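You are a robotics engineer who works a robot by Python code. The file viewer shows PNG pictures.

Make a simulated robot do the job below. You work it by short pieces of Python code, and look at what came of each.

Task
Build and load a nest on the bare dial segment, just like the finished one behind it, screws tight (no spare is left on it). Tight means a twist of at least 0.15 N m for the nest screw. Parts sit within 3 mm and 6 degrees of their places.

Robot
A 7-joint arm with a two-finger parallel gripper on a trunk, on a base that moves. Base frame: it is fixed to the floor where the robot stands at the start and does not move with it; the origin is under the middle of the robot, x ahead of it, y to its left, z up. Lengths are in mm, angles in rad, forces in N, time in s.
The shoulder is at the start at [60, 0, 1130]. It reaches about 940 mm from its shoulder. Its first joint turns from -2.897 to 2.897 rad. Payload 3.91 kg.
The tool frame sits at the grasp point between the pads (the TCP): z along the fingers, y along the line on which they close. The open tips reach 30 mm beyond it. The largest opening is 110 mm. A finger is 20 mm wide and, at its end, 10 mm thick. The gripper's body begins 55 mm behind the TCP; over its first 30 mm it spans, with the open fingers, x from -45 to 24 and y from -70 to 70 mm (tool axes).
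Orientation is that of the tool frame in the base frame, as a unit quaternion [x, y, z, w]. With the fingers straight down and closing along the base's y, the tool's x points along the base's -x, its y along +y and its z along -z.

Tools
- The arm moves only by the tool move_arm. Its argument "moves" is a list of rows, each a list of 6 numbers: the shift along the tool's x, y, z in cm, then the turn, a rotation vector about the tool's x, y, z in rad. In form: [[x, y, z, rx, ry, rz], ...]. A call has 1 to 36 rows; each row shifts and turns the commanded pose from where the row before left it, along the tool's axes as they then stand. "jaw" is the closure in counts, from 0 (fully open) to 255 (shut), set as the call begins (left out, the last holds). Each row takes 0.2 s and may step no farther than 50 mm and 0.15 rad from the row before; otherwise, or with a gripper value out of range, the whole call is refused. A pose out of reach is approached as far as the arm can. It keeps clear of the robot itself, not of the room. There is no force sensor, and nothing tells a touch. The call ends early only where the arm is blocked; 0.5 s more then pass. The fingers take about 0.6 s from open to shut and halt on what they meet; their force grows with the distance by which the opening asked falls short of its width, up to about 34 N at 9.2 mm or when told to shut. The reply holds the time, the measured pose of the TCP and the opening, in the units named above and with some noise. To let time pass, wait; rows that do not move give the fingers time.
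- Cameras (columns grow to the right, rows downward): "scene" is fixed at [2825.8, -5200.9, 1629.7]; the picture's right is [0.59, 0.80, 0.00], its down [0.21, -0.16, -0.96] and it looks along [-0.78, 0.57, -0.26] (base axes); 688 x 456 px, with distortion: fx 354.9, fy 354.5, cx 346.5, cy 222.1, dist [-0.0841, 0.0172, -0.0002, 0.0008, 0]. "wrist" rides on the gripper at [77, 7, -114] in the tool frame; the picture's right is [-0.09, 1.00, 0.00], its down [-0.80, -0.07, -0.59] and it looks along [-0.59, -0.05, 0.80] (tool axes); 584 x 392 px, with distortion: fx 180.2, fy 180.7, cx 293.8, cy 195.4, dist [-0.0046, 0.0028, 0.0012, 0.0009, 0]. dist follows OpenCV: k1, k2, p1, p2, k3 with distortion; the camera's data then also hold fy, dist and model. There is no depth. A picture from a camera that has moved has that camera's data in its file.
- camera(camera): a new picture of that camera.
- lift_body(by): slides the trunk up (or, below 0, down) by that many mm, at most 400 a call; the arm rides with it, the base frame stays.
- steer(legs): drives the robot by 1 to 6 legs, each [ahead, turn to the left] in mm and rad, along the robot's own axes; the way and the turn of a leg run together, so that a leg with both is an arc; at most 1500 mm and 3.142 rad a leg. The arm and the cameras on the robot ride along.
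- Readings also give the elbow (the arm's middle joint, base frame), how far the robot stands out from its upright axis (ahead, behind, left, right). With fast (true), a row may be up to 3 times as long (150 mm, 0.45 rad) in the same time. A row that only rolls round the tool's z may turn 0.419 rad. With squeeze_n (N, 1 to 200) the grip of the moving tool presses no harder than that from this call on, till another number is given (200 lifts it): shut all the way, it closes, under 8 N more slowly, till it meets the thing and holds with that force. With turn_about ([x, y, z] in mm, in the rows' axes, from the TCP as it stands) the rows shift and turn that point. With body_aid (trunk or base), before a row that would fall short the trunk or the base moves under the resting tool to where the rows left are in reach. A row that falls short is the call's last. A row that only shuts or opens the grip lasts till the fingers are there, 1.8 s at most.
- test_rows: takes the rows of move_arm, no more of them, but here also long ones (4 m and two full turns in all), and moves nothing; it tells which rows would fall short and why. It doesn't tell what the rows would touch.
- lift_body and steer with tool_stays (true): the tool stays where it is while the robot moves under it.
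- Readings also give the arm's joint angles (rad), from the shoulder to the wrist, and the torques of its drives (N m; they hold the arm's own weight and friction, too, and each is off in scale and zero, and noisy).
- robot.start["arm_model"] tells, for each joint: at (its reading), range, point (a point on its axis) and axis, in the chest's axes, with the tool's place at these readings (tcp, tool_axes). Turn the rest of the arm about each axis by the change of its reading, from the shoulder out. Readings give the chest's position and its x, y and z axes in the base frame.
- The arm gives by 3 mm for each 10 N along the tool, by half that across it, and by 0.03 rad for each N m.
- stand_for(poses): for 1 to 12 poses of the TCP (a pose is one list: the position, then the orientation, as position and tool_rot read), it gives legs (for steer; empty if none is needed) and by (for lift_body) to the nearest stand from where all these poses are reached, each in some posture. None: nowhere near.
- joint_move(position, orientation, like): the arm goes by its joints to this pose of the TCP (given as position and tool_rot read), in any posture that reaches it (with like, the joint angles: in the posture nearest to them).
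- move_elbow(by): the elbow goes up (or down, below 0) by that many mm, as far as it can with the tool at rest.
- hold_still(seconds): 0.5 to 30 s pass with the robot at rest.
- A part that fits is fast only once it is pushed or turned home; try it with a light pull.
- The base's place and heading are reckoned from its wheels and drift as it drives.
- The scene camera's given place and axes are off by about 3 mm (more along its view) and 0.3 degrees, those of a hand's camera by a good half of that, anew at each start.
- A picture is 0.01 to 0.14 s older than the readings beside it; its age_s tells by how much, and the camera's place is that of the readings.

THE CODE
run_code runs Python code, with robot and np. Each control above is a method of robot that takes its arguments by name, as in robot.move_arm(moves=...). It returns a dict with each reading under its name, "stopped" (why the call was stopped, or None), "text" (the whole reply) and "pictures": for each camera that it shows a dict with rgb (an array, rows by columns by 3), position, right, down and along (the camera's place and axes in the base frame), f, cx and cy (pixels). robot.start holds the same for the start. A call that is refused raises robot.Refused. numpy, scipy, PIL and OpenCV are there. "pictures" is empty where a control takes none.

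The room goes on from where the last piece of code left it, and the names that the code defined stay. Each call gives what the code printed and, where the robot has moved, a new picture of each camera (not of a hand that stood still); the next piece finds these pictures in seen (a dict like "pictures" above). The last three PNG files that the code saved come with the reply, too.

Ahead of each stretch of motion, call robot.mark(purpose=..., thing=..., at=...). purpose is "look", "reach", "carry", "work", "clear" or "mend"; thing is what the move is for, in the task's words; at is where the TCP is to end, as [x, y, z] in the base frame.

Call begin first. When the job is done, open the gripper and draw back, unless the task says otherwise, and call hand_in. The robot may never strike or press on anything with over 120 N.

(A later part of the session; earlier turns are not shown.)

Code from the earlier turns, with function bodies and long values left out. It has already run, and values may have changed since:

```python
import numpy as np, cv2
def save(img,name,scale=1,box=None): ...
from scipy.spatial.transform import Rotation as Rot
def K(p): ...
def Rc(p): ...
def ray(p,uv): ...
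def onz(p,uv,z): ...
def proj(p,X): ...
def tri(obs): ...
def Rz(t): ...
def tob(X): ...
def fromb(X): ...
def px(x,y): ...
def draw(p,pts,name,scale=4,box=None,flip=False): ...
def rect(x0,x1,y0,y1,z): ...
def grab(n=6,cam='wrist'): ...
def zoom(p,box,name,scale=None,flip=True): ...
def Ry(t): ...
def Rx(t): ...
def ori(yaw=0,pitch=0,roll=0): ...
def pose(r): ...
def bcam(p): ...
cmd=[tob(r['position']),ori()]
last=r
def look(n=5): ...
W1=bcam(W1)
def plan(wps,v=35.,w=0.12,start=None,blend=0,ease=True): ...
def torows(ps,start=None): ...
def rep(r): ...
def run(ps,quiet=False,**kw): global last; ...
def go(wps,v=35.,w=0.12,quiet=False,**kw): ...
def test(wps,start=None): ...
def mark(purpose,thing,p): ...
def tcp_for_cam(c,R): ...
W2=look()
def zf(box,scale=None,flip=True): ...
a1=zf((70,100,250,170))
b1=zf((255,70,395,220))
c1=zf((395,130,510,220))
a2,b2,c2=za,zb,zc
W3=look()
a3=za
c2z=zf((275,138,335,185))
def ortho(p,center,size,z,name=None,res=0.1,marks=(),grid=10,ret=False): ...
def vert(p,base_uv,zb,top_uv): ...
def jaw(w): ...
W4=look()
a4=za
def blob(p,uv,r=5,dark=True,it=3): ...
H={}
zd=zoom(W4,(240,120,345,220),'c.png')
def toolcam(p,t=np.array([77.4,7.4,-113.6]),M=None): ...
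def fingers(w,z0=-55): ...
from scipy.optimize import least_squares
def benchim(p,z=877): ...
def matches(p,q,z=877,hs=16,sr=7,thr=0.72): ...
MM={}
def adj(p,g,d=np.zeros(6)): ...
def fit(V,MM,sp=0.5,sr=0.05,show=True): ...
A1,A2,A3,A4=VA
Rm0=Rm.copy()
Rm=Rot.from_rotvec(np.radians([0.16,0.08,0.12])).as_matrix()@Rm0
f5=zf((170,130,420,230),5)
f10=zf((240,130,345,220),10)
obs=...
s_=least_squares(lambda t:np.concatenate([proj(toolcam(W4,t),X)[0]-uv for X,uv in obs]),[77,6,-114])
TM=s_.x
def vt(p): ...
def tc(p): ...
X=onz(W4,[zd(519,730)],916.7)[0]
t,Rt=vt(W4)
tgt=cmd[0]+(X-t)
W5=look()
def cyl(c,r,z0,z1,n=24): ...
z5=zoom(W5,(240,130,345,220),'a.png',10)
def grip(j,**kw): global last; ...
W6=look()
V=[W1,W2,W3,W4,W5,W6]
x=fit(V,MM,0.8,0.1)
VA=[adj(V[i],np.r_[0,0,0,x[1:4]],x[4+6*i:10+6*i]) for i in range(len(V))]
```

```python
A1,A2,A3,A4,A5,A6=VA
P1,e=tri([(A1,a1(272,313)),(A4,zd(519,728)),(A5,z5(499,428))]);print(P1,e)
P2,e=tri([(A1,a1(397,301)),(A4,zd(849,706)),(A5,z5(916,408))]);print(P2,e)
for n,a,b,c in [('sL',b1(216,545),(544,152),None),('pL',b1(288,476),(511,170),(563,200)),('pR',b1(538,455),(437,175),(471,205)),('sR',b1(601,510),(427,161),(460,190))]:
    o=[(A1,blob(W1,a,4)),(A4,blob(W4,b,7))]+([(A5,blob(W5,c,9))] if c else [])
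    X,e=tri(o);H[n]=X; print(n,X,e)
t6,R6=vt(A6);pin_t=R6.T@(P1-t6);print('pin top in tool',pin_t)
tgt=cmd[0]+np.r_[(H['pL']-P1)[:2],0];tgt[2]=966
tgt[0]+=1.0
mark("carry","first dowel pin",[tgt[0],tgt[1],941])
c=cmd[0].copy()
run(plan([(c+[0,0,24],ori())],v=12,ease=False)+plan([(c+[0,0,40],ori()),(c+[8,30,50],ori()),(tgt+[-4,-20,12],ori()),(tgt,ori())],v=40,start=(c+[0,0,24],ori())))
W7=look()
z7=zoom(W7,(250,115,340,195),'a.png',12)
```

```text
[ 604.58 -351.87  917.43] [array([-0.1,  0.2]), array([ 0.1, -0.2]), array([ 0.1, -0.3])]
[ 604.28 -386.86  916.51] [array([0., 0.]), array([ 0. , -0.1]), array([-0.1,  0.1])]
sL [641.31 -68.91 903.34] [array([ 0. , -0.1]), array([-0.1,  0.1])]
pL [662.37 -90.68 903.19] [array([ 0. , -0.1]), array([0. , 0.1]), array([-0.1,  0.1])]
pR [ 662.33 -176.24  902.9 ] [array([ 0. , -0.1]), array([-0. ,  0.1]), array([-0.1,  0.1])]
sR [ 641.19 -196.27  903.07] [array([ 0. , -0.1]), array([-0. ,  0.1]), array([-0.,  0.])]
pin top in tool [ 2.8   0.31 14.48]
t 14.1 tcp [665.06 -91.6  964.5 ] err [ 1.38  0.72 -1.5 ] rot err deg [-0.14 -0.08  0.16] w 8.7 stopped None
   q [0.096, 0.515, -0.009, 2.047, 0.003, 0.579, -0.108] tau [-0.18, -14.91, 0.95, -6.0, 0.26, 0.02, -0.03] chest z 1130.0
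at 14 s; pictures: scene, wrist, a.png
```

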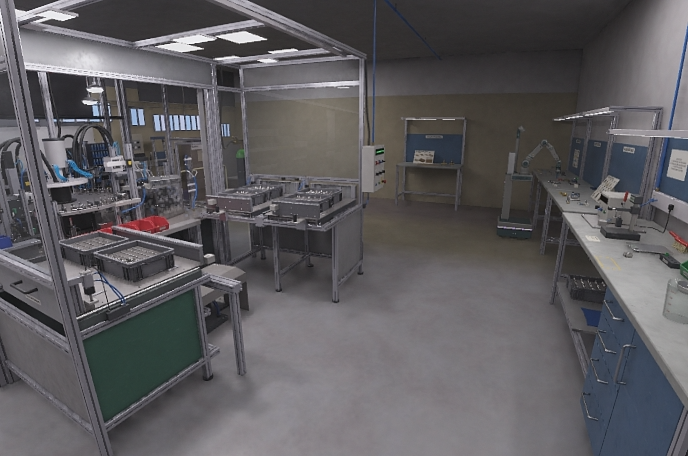

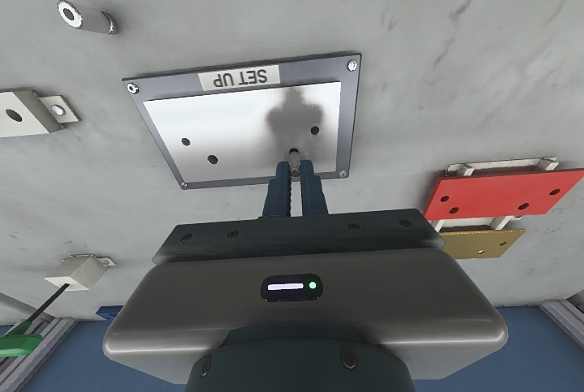

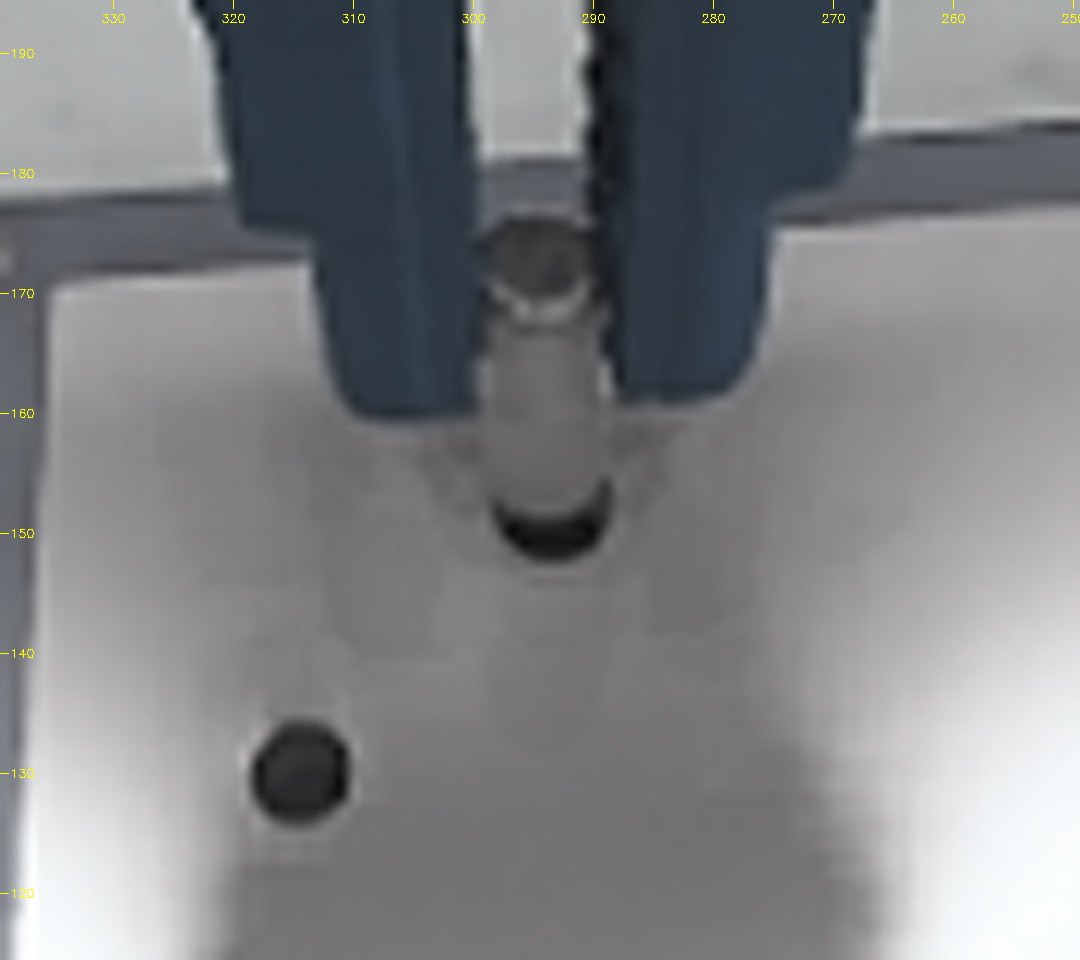

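```python
def addview(p,sp=0.8,sr=0.1):
    global x,VA
    V.append(p);j=len(V)-1;n=0
    for i in range(j):
        if i in SKIP: continue
        m=matches(V[i],V[j])
        if len(m)>5: MM[i,j]=np.array(m);n+=len(m)
    x=fit(V,MM,sp,sr,show=False)
    VA=[adj(V[i],np.r_[0,0,0,x[1:4]],x[4+6*i:10+6*i]) for i in range(len(V))]
    print('matches',n,'z',x[0],'corr',x[-6:],'vt',vt(VA[-1])[0],'raw',vt(p)[0],'read',p['tcp'],'cmd',p['cmd'][0])
    return VA[-1]
SKIP={5}
A7=addview(W7)
for n,uv in dict(sL=(315,130),pR=(212,160),sR=(186,142)).items():
    b=blob(W7,uv,7);print(n,b,onz(A7,[b],903)[0],H[n], tri([(A7,b),(VA[3],blob(W4,dict(sL=(544,152),pR=(437,175),sR=(427,161))[n],7))]))
T=tc(W7)
def onx(p,uv,xx):
    d=ray(p,uv)[0];return p['position']+d*(xx-p['position'][0])/d[0]
print('top if slid',onx(T,z7(537,255),2.8),'bottom near edge',onx(T,z7(548,516),7.8),'top if tilted',onz(T,[z7(537,255)],14.5))
t7,R7=vt(A7);print('hole in tool',R7.T@(H['pL']-t7))
def enh(p,lo,hi):
    q=dict(p);q['rgb']=np.clip((p['rgb'].astype(float)-lo)*255/(hi-lo),0,255).astype(np.uint8);return q
W7b=look(16)
zoom(enh(W7b,95,150),(265,115,325,190),'a.png',13)
draw(A7,cyl(H['pL'],5.4,903,903),'b.png',13,(265,115,325,190),flip=True)
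```

```text
matches 81 z 877.3830023701682 corr [ 0.34  0.25  0.72 -0.04 -0.09 -0.01] vt [665.55 -90.03 965.02] raw [665.06 -90.21 964.18] read [665.06 -91.6  964.5 ] cmd [663.68 -92.32 966.  ]
sL [314.28 129.88] [641.27 -68.99 903.  ] [641.31 -68.91 903.34] (array([641.1 , -68.99, 903.26]), [array([ 0. , -0.1]), array([-0. ,  0.1])])
pR [212.29 159.1 ] [ 661.91 -176.84  903.  ] [ 662.33 -176.24  902.9 ] (array([ 661.79, -176.71,  903.23]), [array([-0., -0.]), array([-0.,  0.])])
sR [185.4  141.66] [ 641.27 -196.9   903.  ] [ 641.19 -196.27  903.07] (array([ 640.95, -196.6 ,  903.34]), [array([-0. , -0.2]), array([-0. ,  0.2])])
top if slid [ 2.8   0.32 19.69] bottom near edge [ 7.8  -0.01 53.84] top if tilted [[ 5.72  0.54 14.5 ]]
hole in tool [ 3.17 -0.61 61.83]
at 14 s; pictures: a.png, b.png
```

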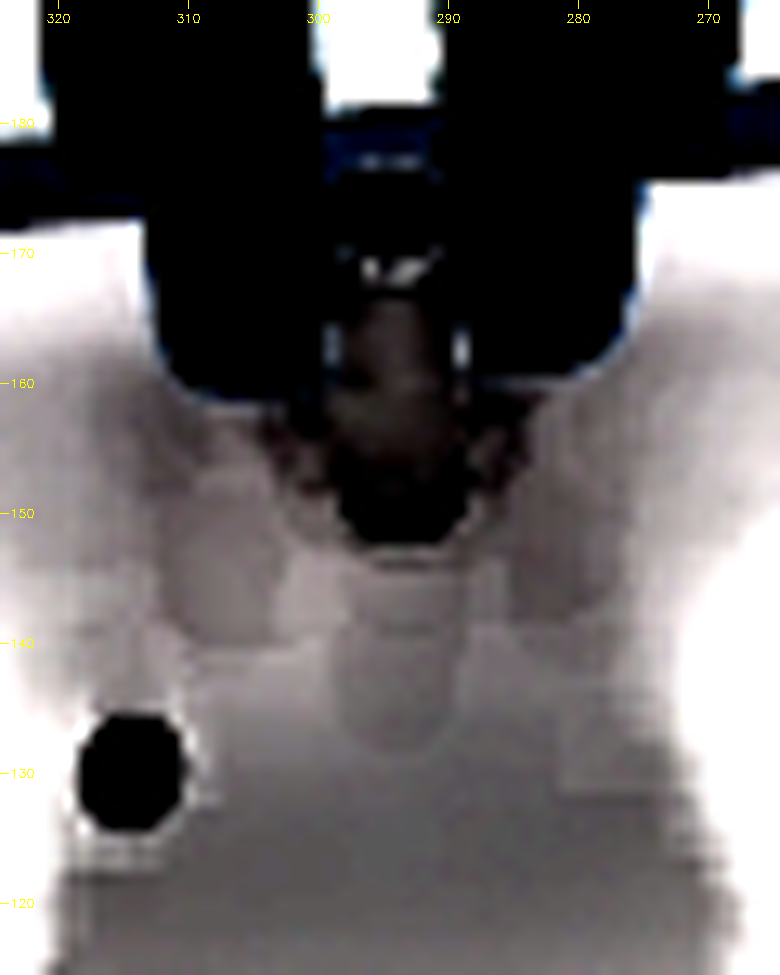

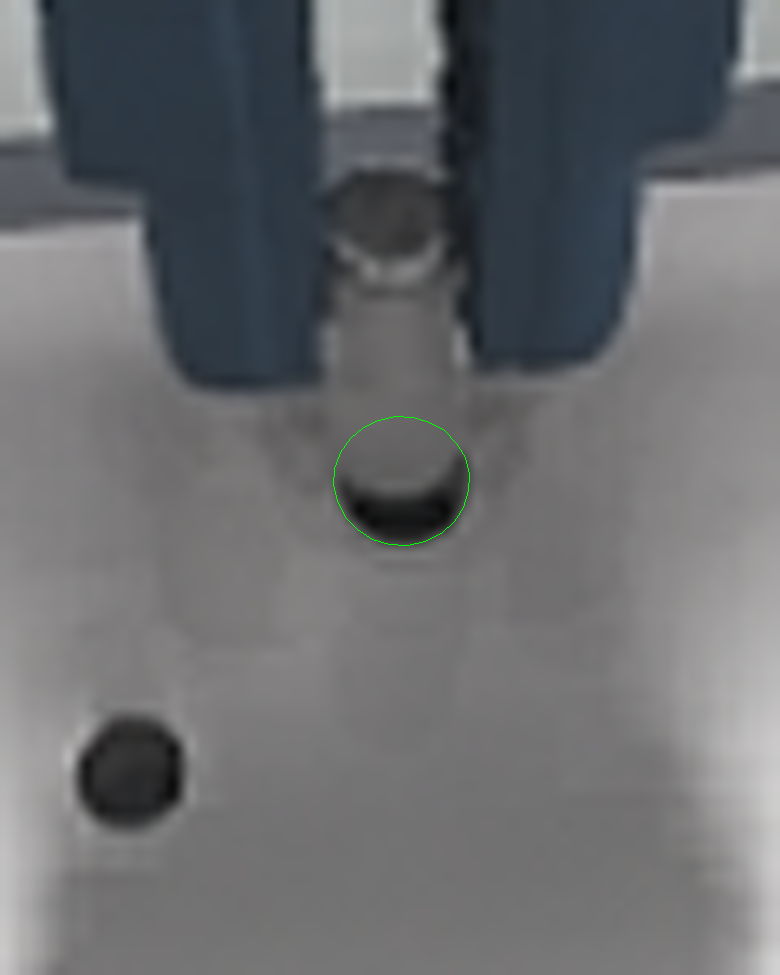

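```python
c=cmd[0].copy()
go([(c+[-0.4,-0.7,-3],ori()),(c+[-0.4,-0.7,-10],ori())],v=4)
W8=look()
def pnp(p,obs,sp=1.0,sr=0.15):
    g=np.r_[0,0,0,x[1:4]]
    def res(d):
        q=adj(p,g,d);return np.r_[np.concatenate([(proj(q,X)[0]-uv)/0.15 for X,uv in obs]),d[:3]/sp,d[3:]/sr]
    s_=least_squares(res,np.zeros(6));q=adj(p,g,s_.x)
    print('pnp corr',s_.x,'res px',np.abs(s_.fun[:-6]).max()*0.15,'vt',vt(q)[0],'cmd',p['cmd'][0]);return q
for n in ('sL','pR','sR'): H[n]=tri([(A7,blob(W7,proj(A7,H[n])[0],7)),(VA[3],blob(W4,proj(VA[3],H[n])[0],7)),(VA[0],blob(W1,proj(VA[0],H[n])[0],4))])[0]
def locH(p,names,r=8): return pnp(p,[(H[n],blob(p,proj(p,H[n])[0],r)) for n in names])
A8=locH(W8,('sL','pR','sR'));t,R=vt(A8);print('hole in tool',R.T@(H['pL']-t))
z8=zoom(W8,(265,115,325,190),'a.png',13)
```

```text
t 15.2 tcp [664.56 -93.4  955.  ] err [ 1.28 -0.38 -1.  ] rot err deg [-0.14 -0.08  0.16] w 8.7 stopped None
   q [0.098, 0.534, -0.007, 2.051, 0.005, 0.557, -0.11] tau [-1.65, -14.58, -0.11, -6.24, -0.03, 0.05, -0.02] chest z 1129.9
pnp corr [ 0.72  0.66  0.88  0.1  -0.07 -0.28] res px 0.22645603480512477 vt [665.23 -90.82 955.84] cmd [663.28 -93.02 956.  ]
hole in tool [ 2.97  0.01 52.64]
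at 15 s; pictures: scene, wrist, a.png
```

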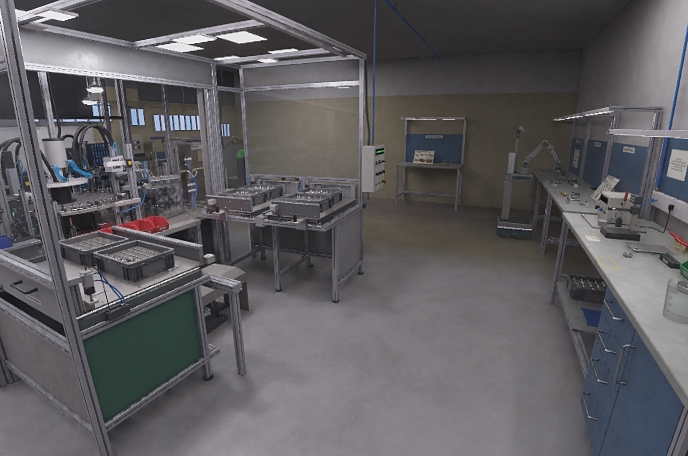

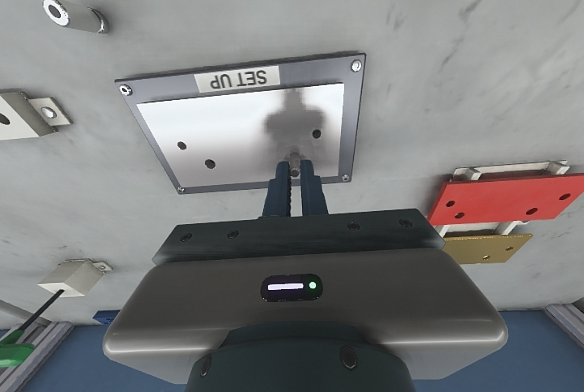

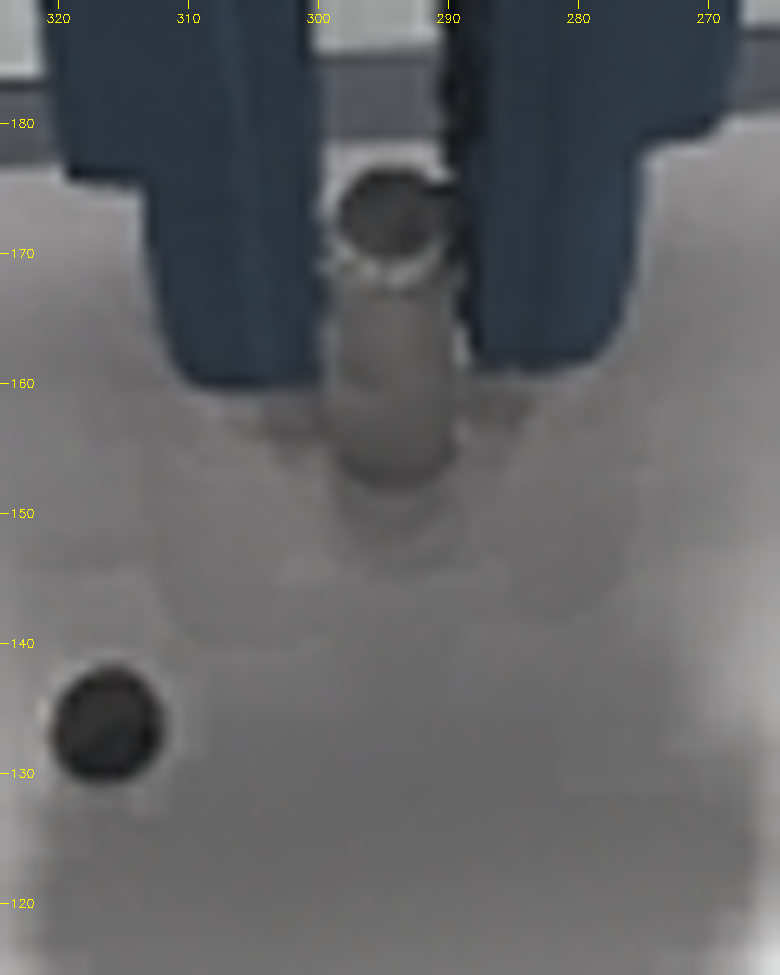

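```python
c=cmd[0].copy()
go([(c+[0,0,-7],ori())],v=4)
W9=look()
A9=locH(W9,('sL','pR','sR'));t,R=vt(A9);print('hole in tool',R.T@(H['pL']-t))
draw(A9,cyl(H['pL'],5.3,903,903),'b.png',13,(265,125,325,190),flip=True)
z9=zoom(W9,(265,125,325,190),'a.png',13)
```

```text
t 16.1 tcp [664.29 -92.89 949.1 ] err [1.01 0.13 0.1 ] rot err deg [-0.01 -0.47  0.27] w 8.7 stopped None
   q [0.099, 0.543, -0.007, 2.059, 0.007, 0.532, -0.112] tau [-0.74, -14.08, 0.32, -3.18, -0.13, 0.99, -0.04] chest z 1130.0
pnp corr [ 0.32  0.27  0.71  0.09 -0.05 -0.29] res px 0.28560249390500303 vt [664.52 -90.89 950.18] cmd [663.28 -93.02 949.  ]
hole in tool [ 2.5   0.13 46.98]
at 16 s; pictures: scene, wrist, b.png, a.png
```

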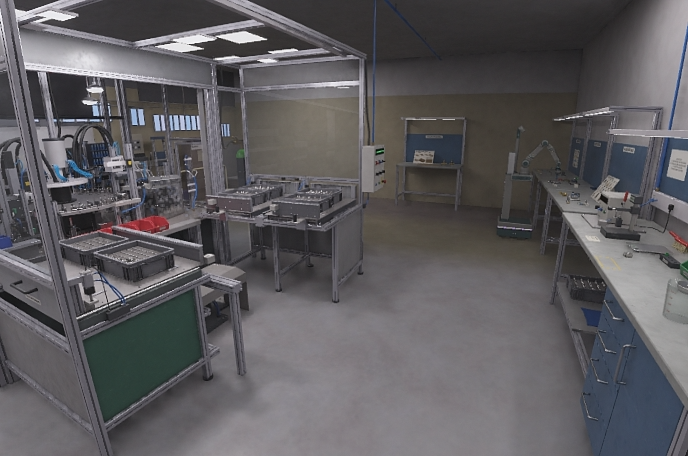

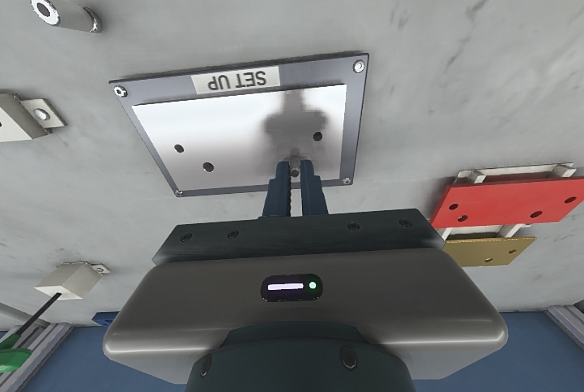

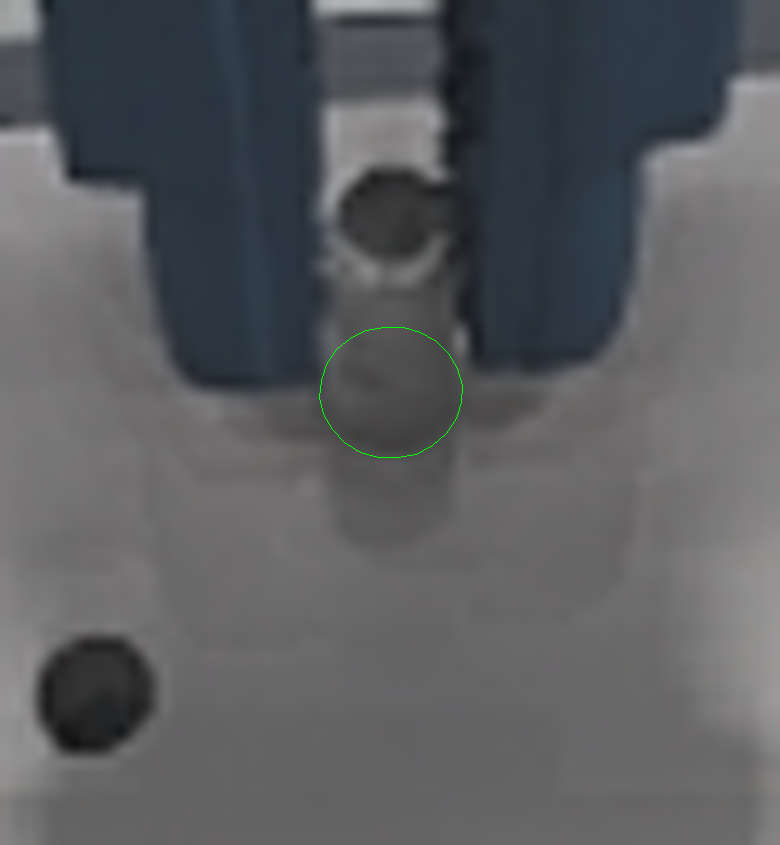

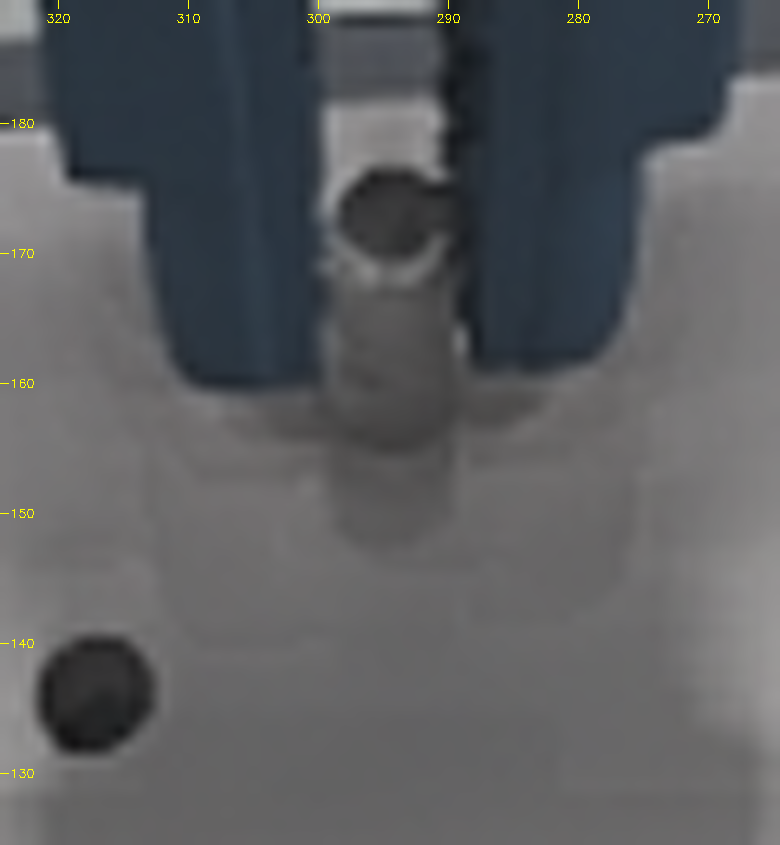

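```python
c=cmd[0].copy()
go([(c+[0.7,0,-7],ori())],v=4)
W10=look()
A10=locH(W10,('sL','pR','sR'));t,R=vt(A10);print('hole in tool',R.T@(H['pL']-t))
z10=zoom(W10,(265,125,325,190),'a.png',13)
```

```text
t 16.9 tcp [663.59 -92.11 947.  ] err [-0.39  0.9   5.  ] rot err deg [-0.01 -0.47  0.27] w 8.7 stopped None
   q [0.101, 0.552, -0.005, 2.058, 0.007, 0.525, -0.113] tau [-0.66, -8.95, -0.39, -0.44, -0.22, 0.71, 0.0] chest z 1132.1
pnp corr [-0.07  0.41  0.19  0.05 -0.01 -0.1 ] res px 0.1770212060251595 vt [664.41 -90.73 947.13] cmd [663.98 -93.02 942.  ]
hole in tool [ 2.46 -0.04 43.92]
at 17 s; pictures: scene, wrist, a.png
```

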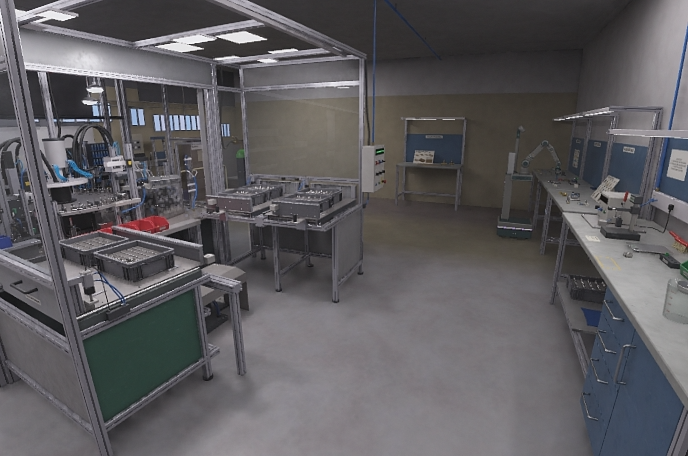

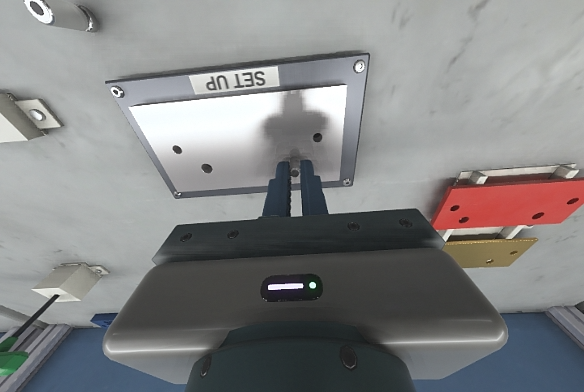

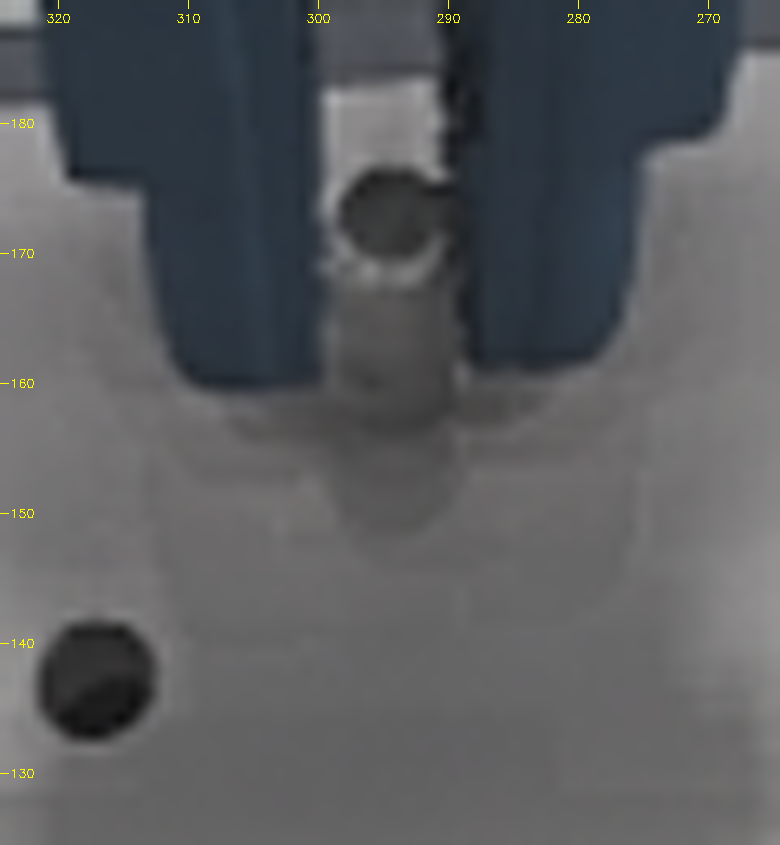

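```python
c=cmd[0].copy();tgt=np.array([602.2,-388.2,929.0])
mark("clear","first dowel pin",c+[0,0,30])
run([(c,ori())]+plan([(c+[0,0,30],ori())],v=20,ease=False),jaw=jaw(30),quiet=True)
W11=look()
mark("reach","second dowel pin",tgt)
go([(c+[-8,-40,40],ori()),(tgt+[3,25,45],ori()),(tgt+[0,0,28],ori()),(tgt,ori())],v=36)
W12=look()
SKIP={5}
A11=addview(W11);A12=addview(W12)
t,R=vt(A12);print('pin2 in tool',R.T@(P2-t))
draw(tc(W12),cyl((0,0),5,13,36),'b.png',10,(240,130,345,220),flip=True)
z11=zoom(W11,(240,120,345,210),'a.png',10)
```

```text
t 20.8 tcp [ 603.71 -389.09  930.6 ] err [ 1.51 -0.89  1.6 ] rot err deg [-0.19  0.17  0.16] w 30.6 stopped None
   q [0.712, 0.703, -0.024, 1.81, 0.023, 0.628, -0.75] tau [-1.07, -17.53, 0.43, -6.85, -0.08, -0.02, -0.01] chest z 1130.3
matches 217 z 877.261473578471 corr [-0.67 -0.25  0.37  0.08  0.02 -0.03] vt [664.62 -91.38 971.43] raw [665.37 -91.23 971.13] read [664.17 -94.45 970.3 ] cmd [663.98 -93.02 972.  ]
matches 259 z 877.257882478607 corr [ 0.82  0.14 -0.4   0.02 -0.    0.05] vt [ 605.46 -385.85  930.18] raw [ 604.71 -386.08  930.62] read [ 603.71 -389.09  930.6 ] cmd [ 602.2 -388.2  929. ]
pin2 in tool [ 1.18 -0.99 13.68]
at 21 s; pictures: scene, wrist, b.png, a.png
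```

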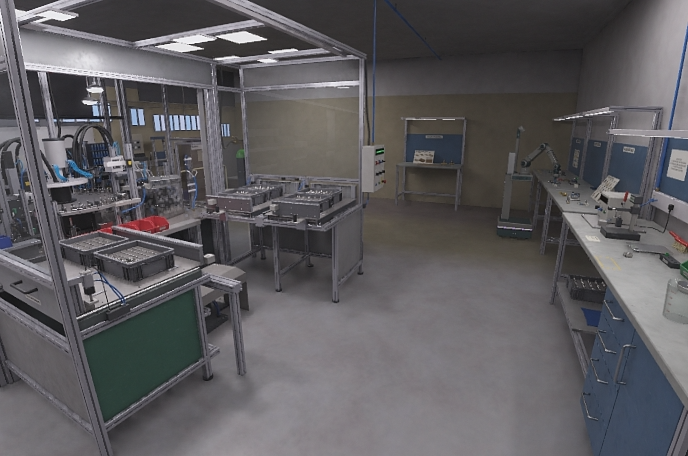

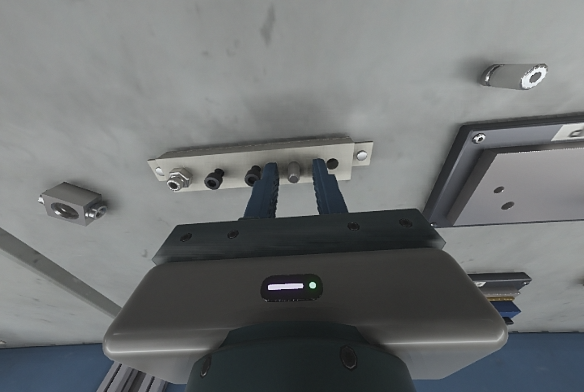

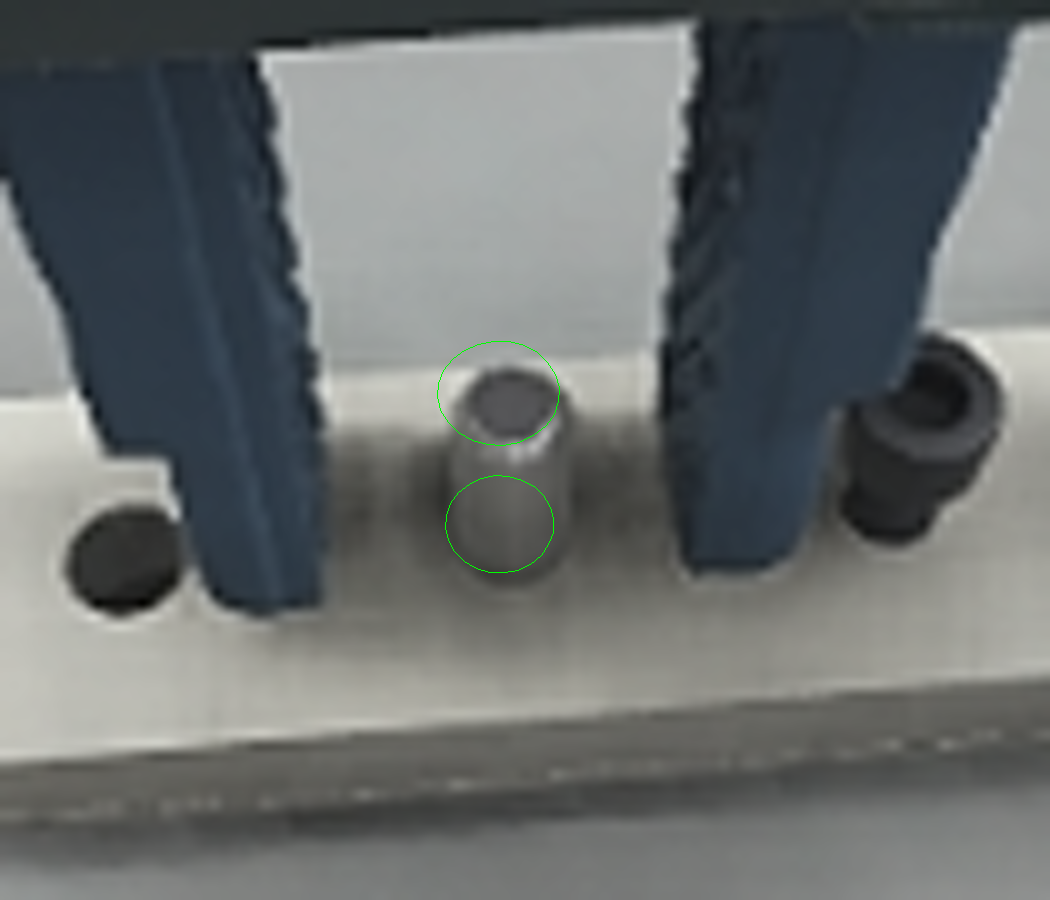

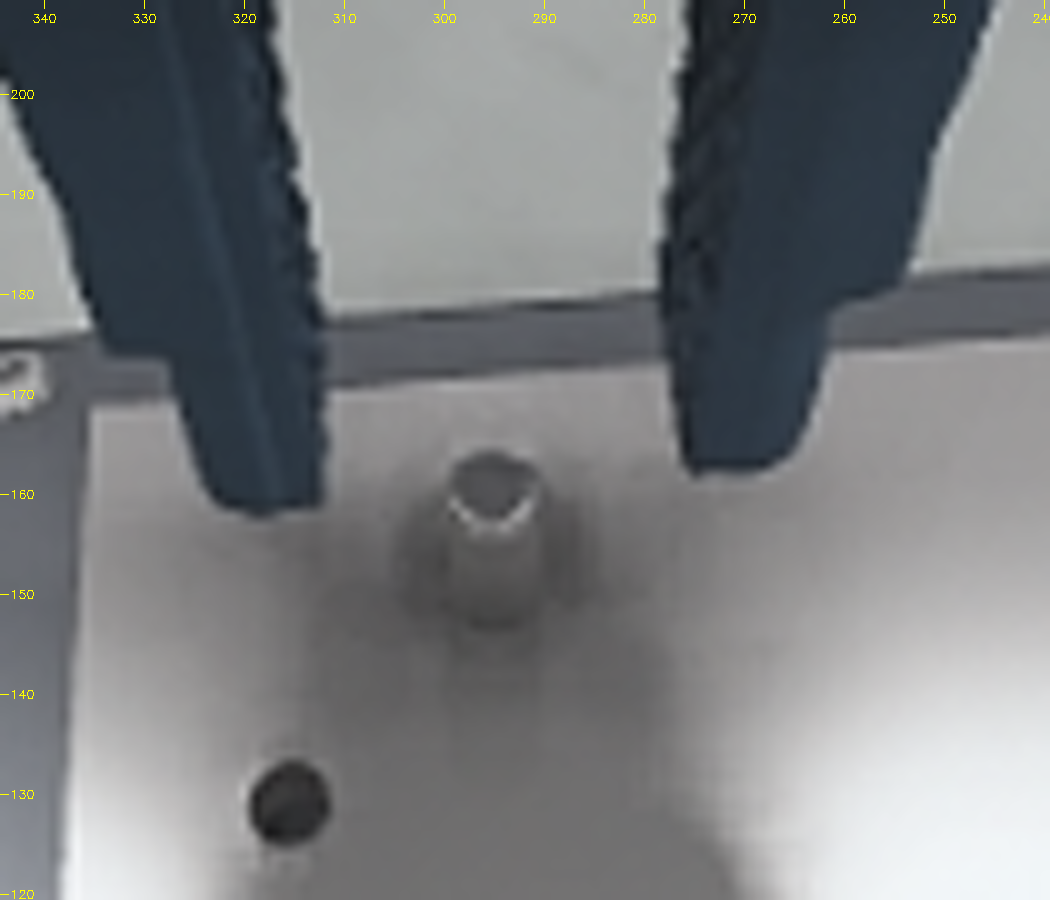

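```python
print('pin1 top',onx(A11,z11(492,486),H['pL'][0]),H['pL'])
c=cmd[0]+[0,-1.0,0]
run([(c,ori()),(c,ori())],jaw=255)
W13=look()
tgt=np.array([H['pR'][0]-1.9+1.1,H['pR'][1]-2.2,963.0])
mark("carry","second dowel pin",[tgt[0],tgt[1],941])
st=(c+[1.3,0,18],ori())
run([(c+[0.8,0,3],ori()),(c+[1.3,0,9],ori()),st]+plan([(c+[1.3,0,38],ori()),(c+[10,30,50],ori()),(tgt+[-4,-20,14],ori()),(tgt,ori())],v=38,start=st))
W14=look()
A14=addview(W14);t,R=vt(A14);print('hole in tool',R.T@(H['pR']-t))
z13=zoom(W13,(265,125,325,190),'a.png',13)
z14=zoom(W14,(265,125,325,190),'b.png',13)
```

```text
pin1 top [662.37 -90.59 927.12] [662.37 -90.68 903.19]
t 21.3 tcp [ 604.23 -389.4   929.5 ] err [ 2.03 -0.2   0.5 ] rot err deg [-0.22  0.06  0.16] w 8.1 stopped None
   q [0.716, 0.703, -0.024, 1.808, 0.023, 0.628, -0.754] tau [-0.35, -16.74, 0.54, -7.14, 0.14, -0.04, -0.1] chest z 1130.3
t 24.0 tcp [ 659.64 -180.67  964.9 ] err [-1.51 -1.9   1.9 ] rot err deg [0.03 0.11 0.16] w 8.1 stopped None
   q [0.29, 0.539, -0.012, 2.002, 0.014, 0.606, -0.312] tau [-0.4, -15.35, 1.08, -6.83, 0.16, 0.05, 0.02] chest z 1130.2
matches 235 z 877.1450653858855 corr [-0.19 -0.61  0.47 -0.03  0.01 -0.01] vt [ 660.09 -178.56  964.62] raw [ 660.38 -177.84  964.2 ] read [ 659.64 -180.67  964.9 ] cmd [ 661.15 -178.77  963.  ]
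hole in tool [-2.13  1.76 61.38]
at 24 s; pictures: scene, wrist, a.png, b.png
```

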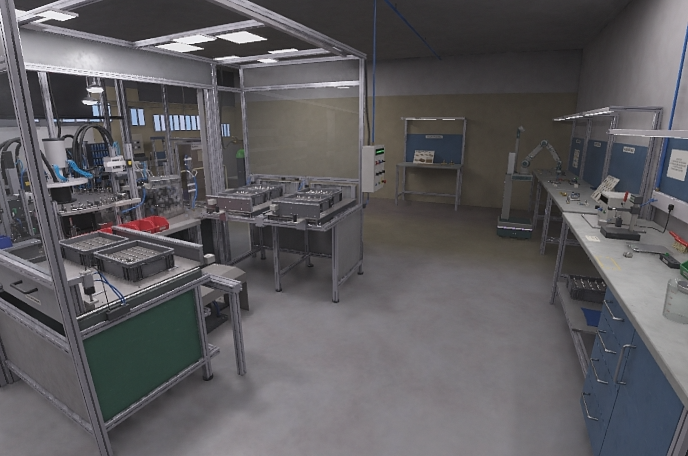

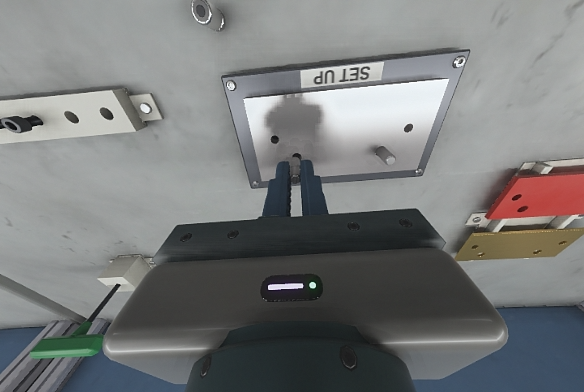

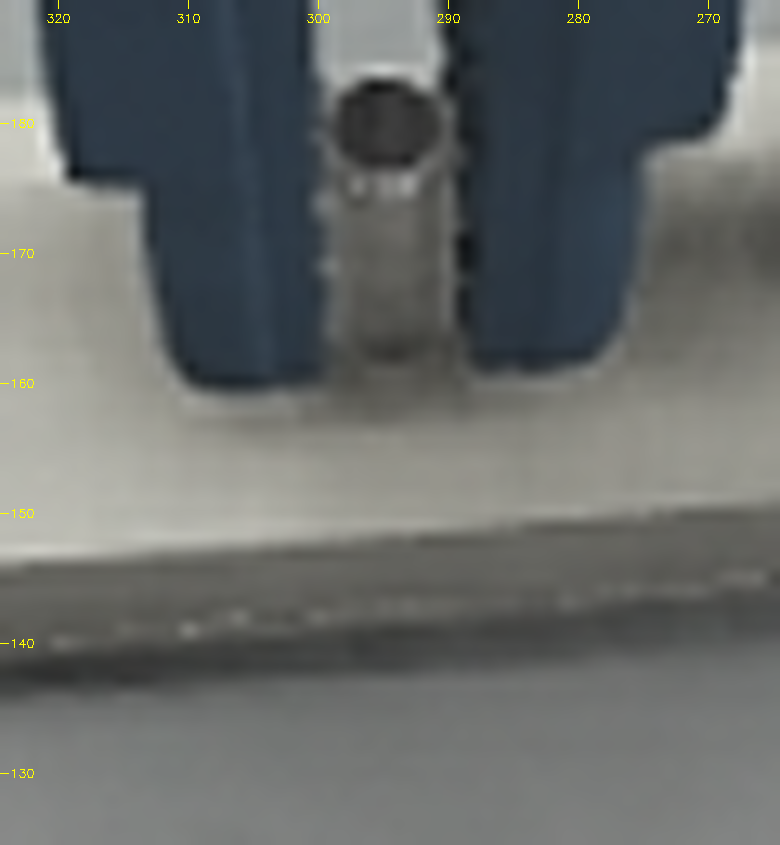

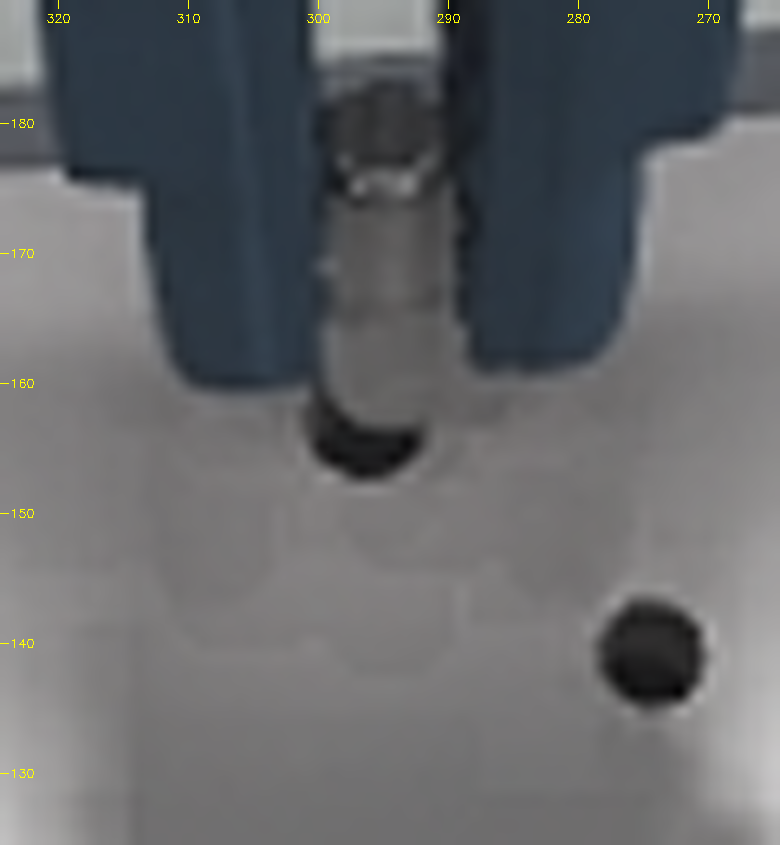

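```python
T=tc(W14)
top=onz(T,[z14(385,127)],12.9)[0];bot=onz(T,[z14(388,428)],12.9+34.15)[0]-[5,0,0];print(top,bot)
c=cmd[0].copy()
go([(c+[2.6,1.6,-6],ori()),(c+[2.6,1.6,-10.5],ori())],v=5)
W15=look()
A15=pnp(W15,[(H[n],blob(W15,proj(W15,H[n])[0],8)) for n in ('sL','sR')],sr=0.08);t,R=vt(A15);print('hole in tool',R.T@(H['pR']-t))
z15=zoom(W15,(265,125,325,190),'a.png',13)
```

```text
[ 0.59  0.22 12.9 ] [ 0.48  0.58 47.05]
t 25.0 tcp [ 664.16 -178.6   953.8 ] err [ 0.41 -1.43  1.3 ] rot err deg [0.17 0.19 0.27] w 8.1 stopped None
   q [0.281, 0.569, -0.012, 1.991, 0.014, 0.585, -0.305] tau [-1.11, -15.33, 0.79, -6.62, 0.07, 0.01, -0.03] chest z 1130.2
pnp corr [-0.21 -0.58  1.22 -0.13 -0.    0.39] res px 0.5764433743715074 vt [ 664.92 -176.48  953.37] cmd [ 663.75 -177.17  952.5 ]
hole in tool [ 2.81 -0.2  50.14]
at 25 s; pictures: scene, wrist, a.png
```

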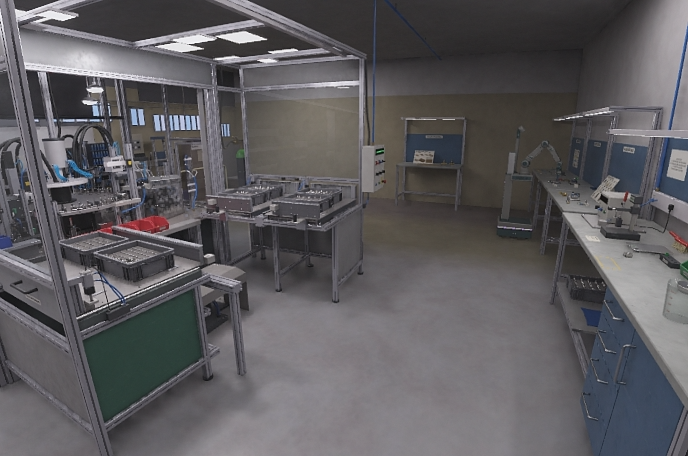

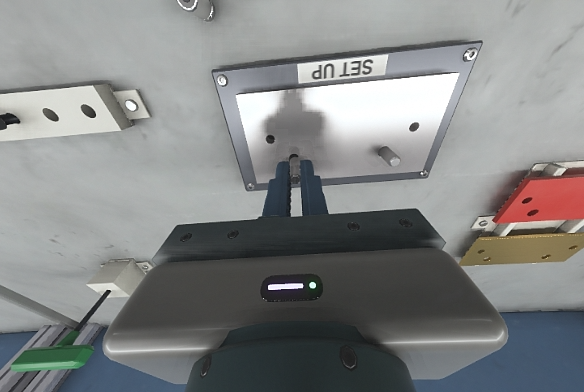

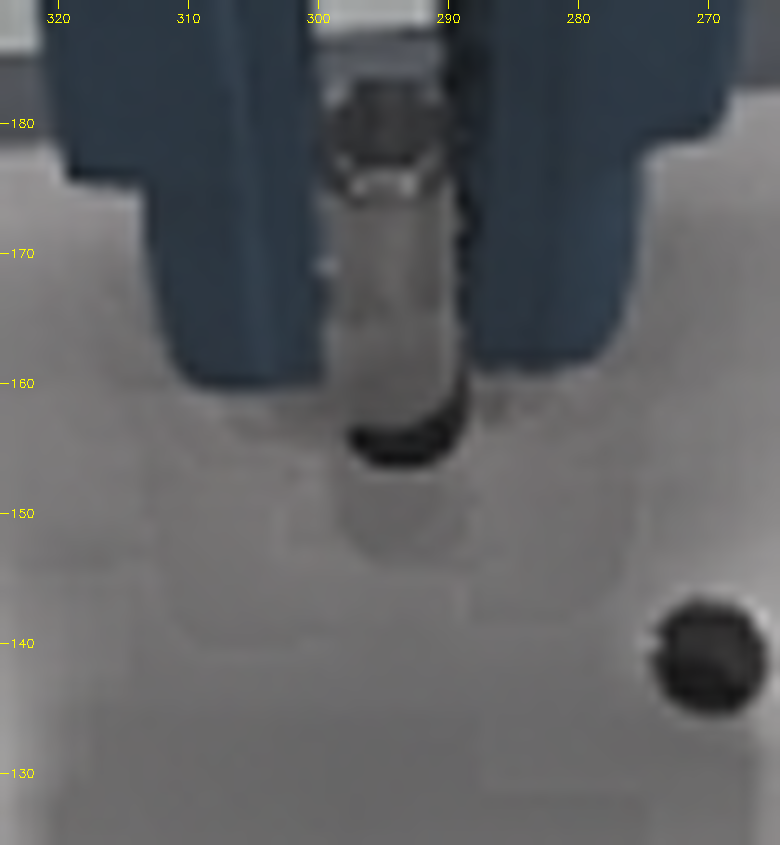

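```python
print(onz(T,[z15(404,468)],50.3)[0]-[5.3,0,0])
c=cmd[0].copy()
go([(c+[-1.6,-0.8,-1],ori())],v=5)
W16=look()
A16=pnp(W16,[(H[n],blob(W16,proj(W16,H[n])[0],8)) for n in ('sL','sR')],sr=0.08);t,R=vt(A16);print('hole in tool',R.T@(H['pR']-t))
z16=zoom(W16,(265,125,325,190),'a.png',13)
```

```text
[ 1.99 -0.45 50.3 ]
t 25.5 tcp [ 661.65 -179.08  950.3 ] err [-0.5 -1.1 -1.2] rot err deg [0.17 0.19 0.16] w 8.1 stopped None
   q [0.284, 0.569, -0.012, 1.998, 0.014, 0.579, -0.309] tau [-0.74, -15.42, 1.03, -6.17, 0.18, -0.02, -0.06] chest z 1130.2
pnp corr [-0.03  0.78  0.36 -0.07 -0.    0.28] res px 0.391734158553362 vt [ 662.79 -177.09  951.6 ] cmd [ 662.15 -177.97  951.5 ]
hole in tool [ 0.69  0.38 48.37]
at 26 s; pictures: scene, wrist, a.png
```

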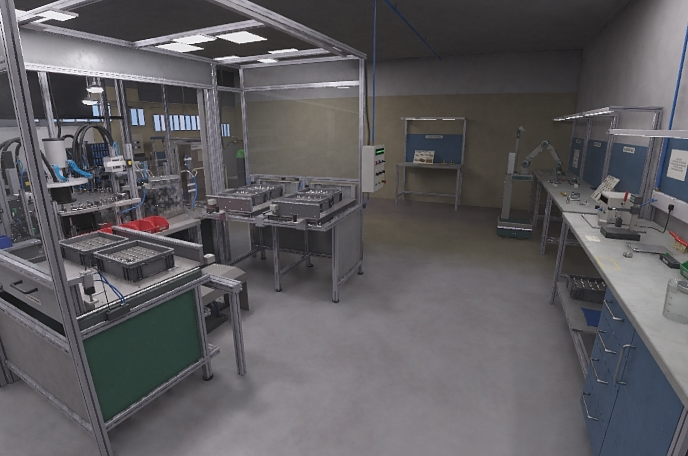

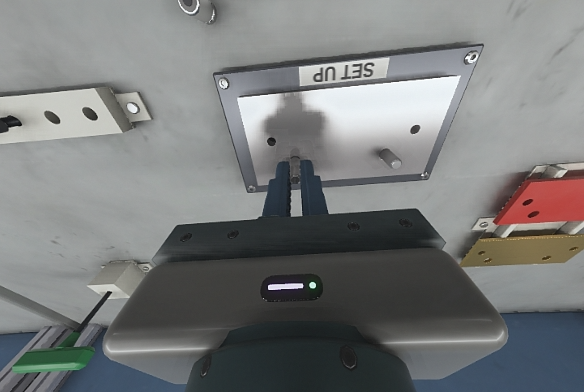

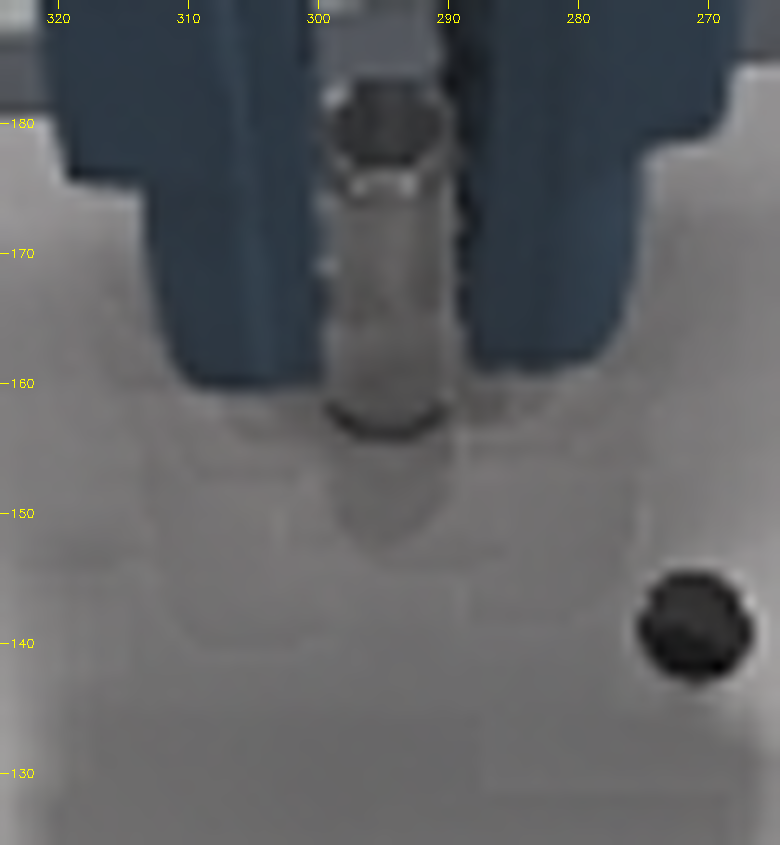

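```python
c=cmd[0].copy()
go([(c+[0,0,-15.5],ori())],v=5)
W17=look()
A17=pnp(W17,[(H[n],blob(W17,proj(W17,H[n])[0],8)) for n in ('sL','sR')],sr=0.08);t,R=vt(A17);print('hole in tool',R.T@(H['pR']-t))
z17=zoom(W17,(265,125,325,190),'a.png',13)
# brass shim on the rack
Q2=VA[1];Q1=VA[0]
for n,a,b in [('gold L',c1(525,248),c2(172,301)),('gold pinL',c1(663,177),c2(392,185)),('gold BL',c1(533,133),c2(272,128)),('red pinR',c1(877,505),c2(393,768))]:
    print(n,tri([(Q1,a),(Q2,b)]))
ortho(Q2,(840,160),(130,200),892,'b.png',res=0.16)
ortho(A14,(820,160),(170,200),892,'c.png',res=0.2)
```

```text
t 26.6 tcp [ 660.83 -178.12  939.4 ] err [-1.32 -0.14  3.4 ] rot err deg [0.14 0.08 0.27] w 8.1 stopped None
   q [0.283, 0.595, -0.012, 2.0, 0.014, 0.55, -0.307] tau [-1.0, -11.67, 0.84, -3.49, 0.19, -0.11, -0.02] chest z 1130.4
pnp corr [-0.59 -0.37 -0.37 -0.08  0.01  0.2 ] res px 0.2792205565691859 vt [ 662.54 -176.69  940.02] cmd [ 662.15 -177.97  936.  ]
hole in tool [ 0.5   0.03 36.79]
gold L (array([841.6 , 218.7 , 896.94]), [array([-0.1, -0.1]), array([0.2, 0.1])])
gold pinL (array([862.53, 197.29, 895.43]), [array([-0., -0.]), array([0., 0.])])
gold BL (array([877.81, 232.44, 897.35]), [array([-0.1, -0.1]), array([0.1, 0.1])])
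red pinR (array([762.76, 112.07, 898.15]), [array([0.1, 0.1]), array([-0.3, -0.1])])
at 27 s; pictures: scene, wrist, a.png, b.png, c.png
```

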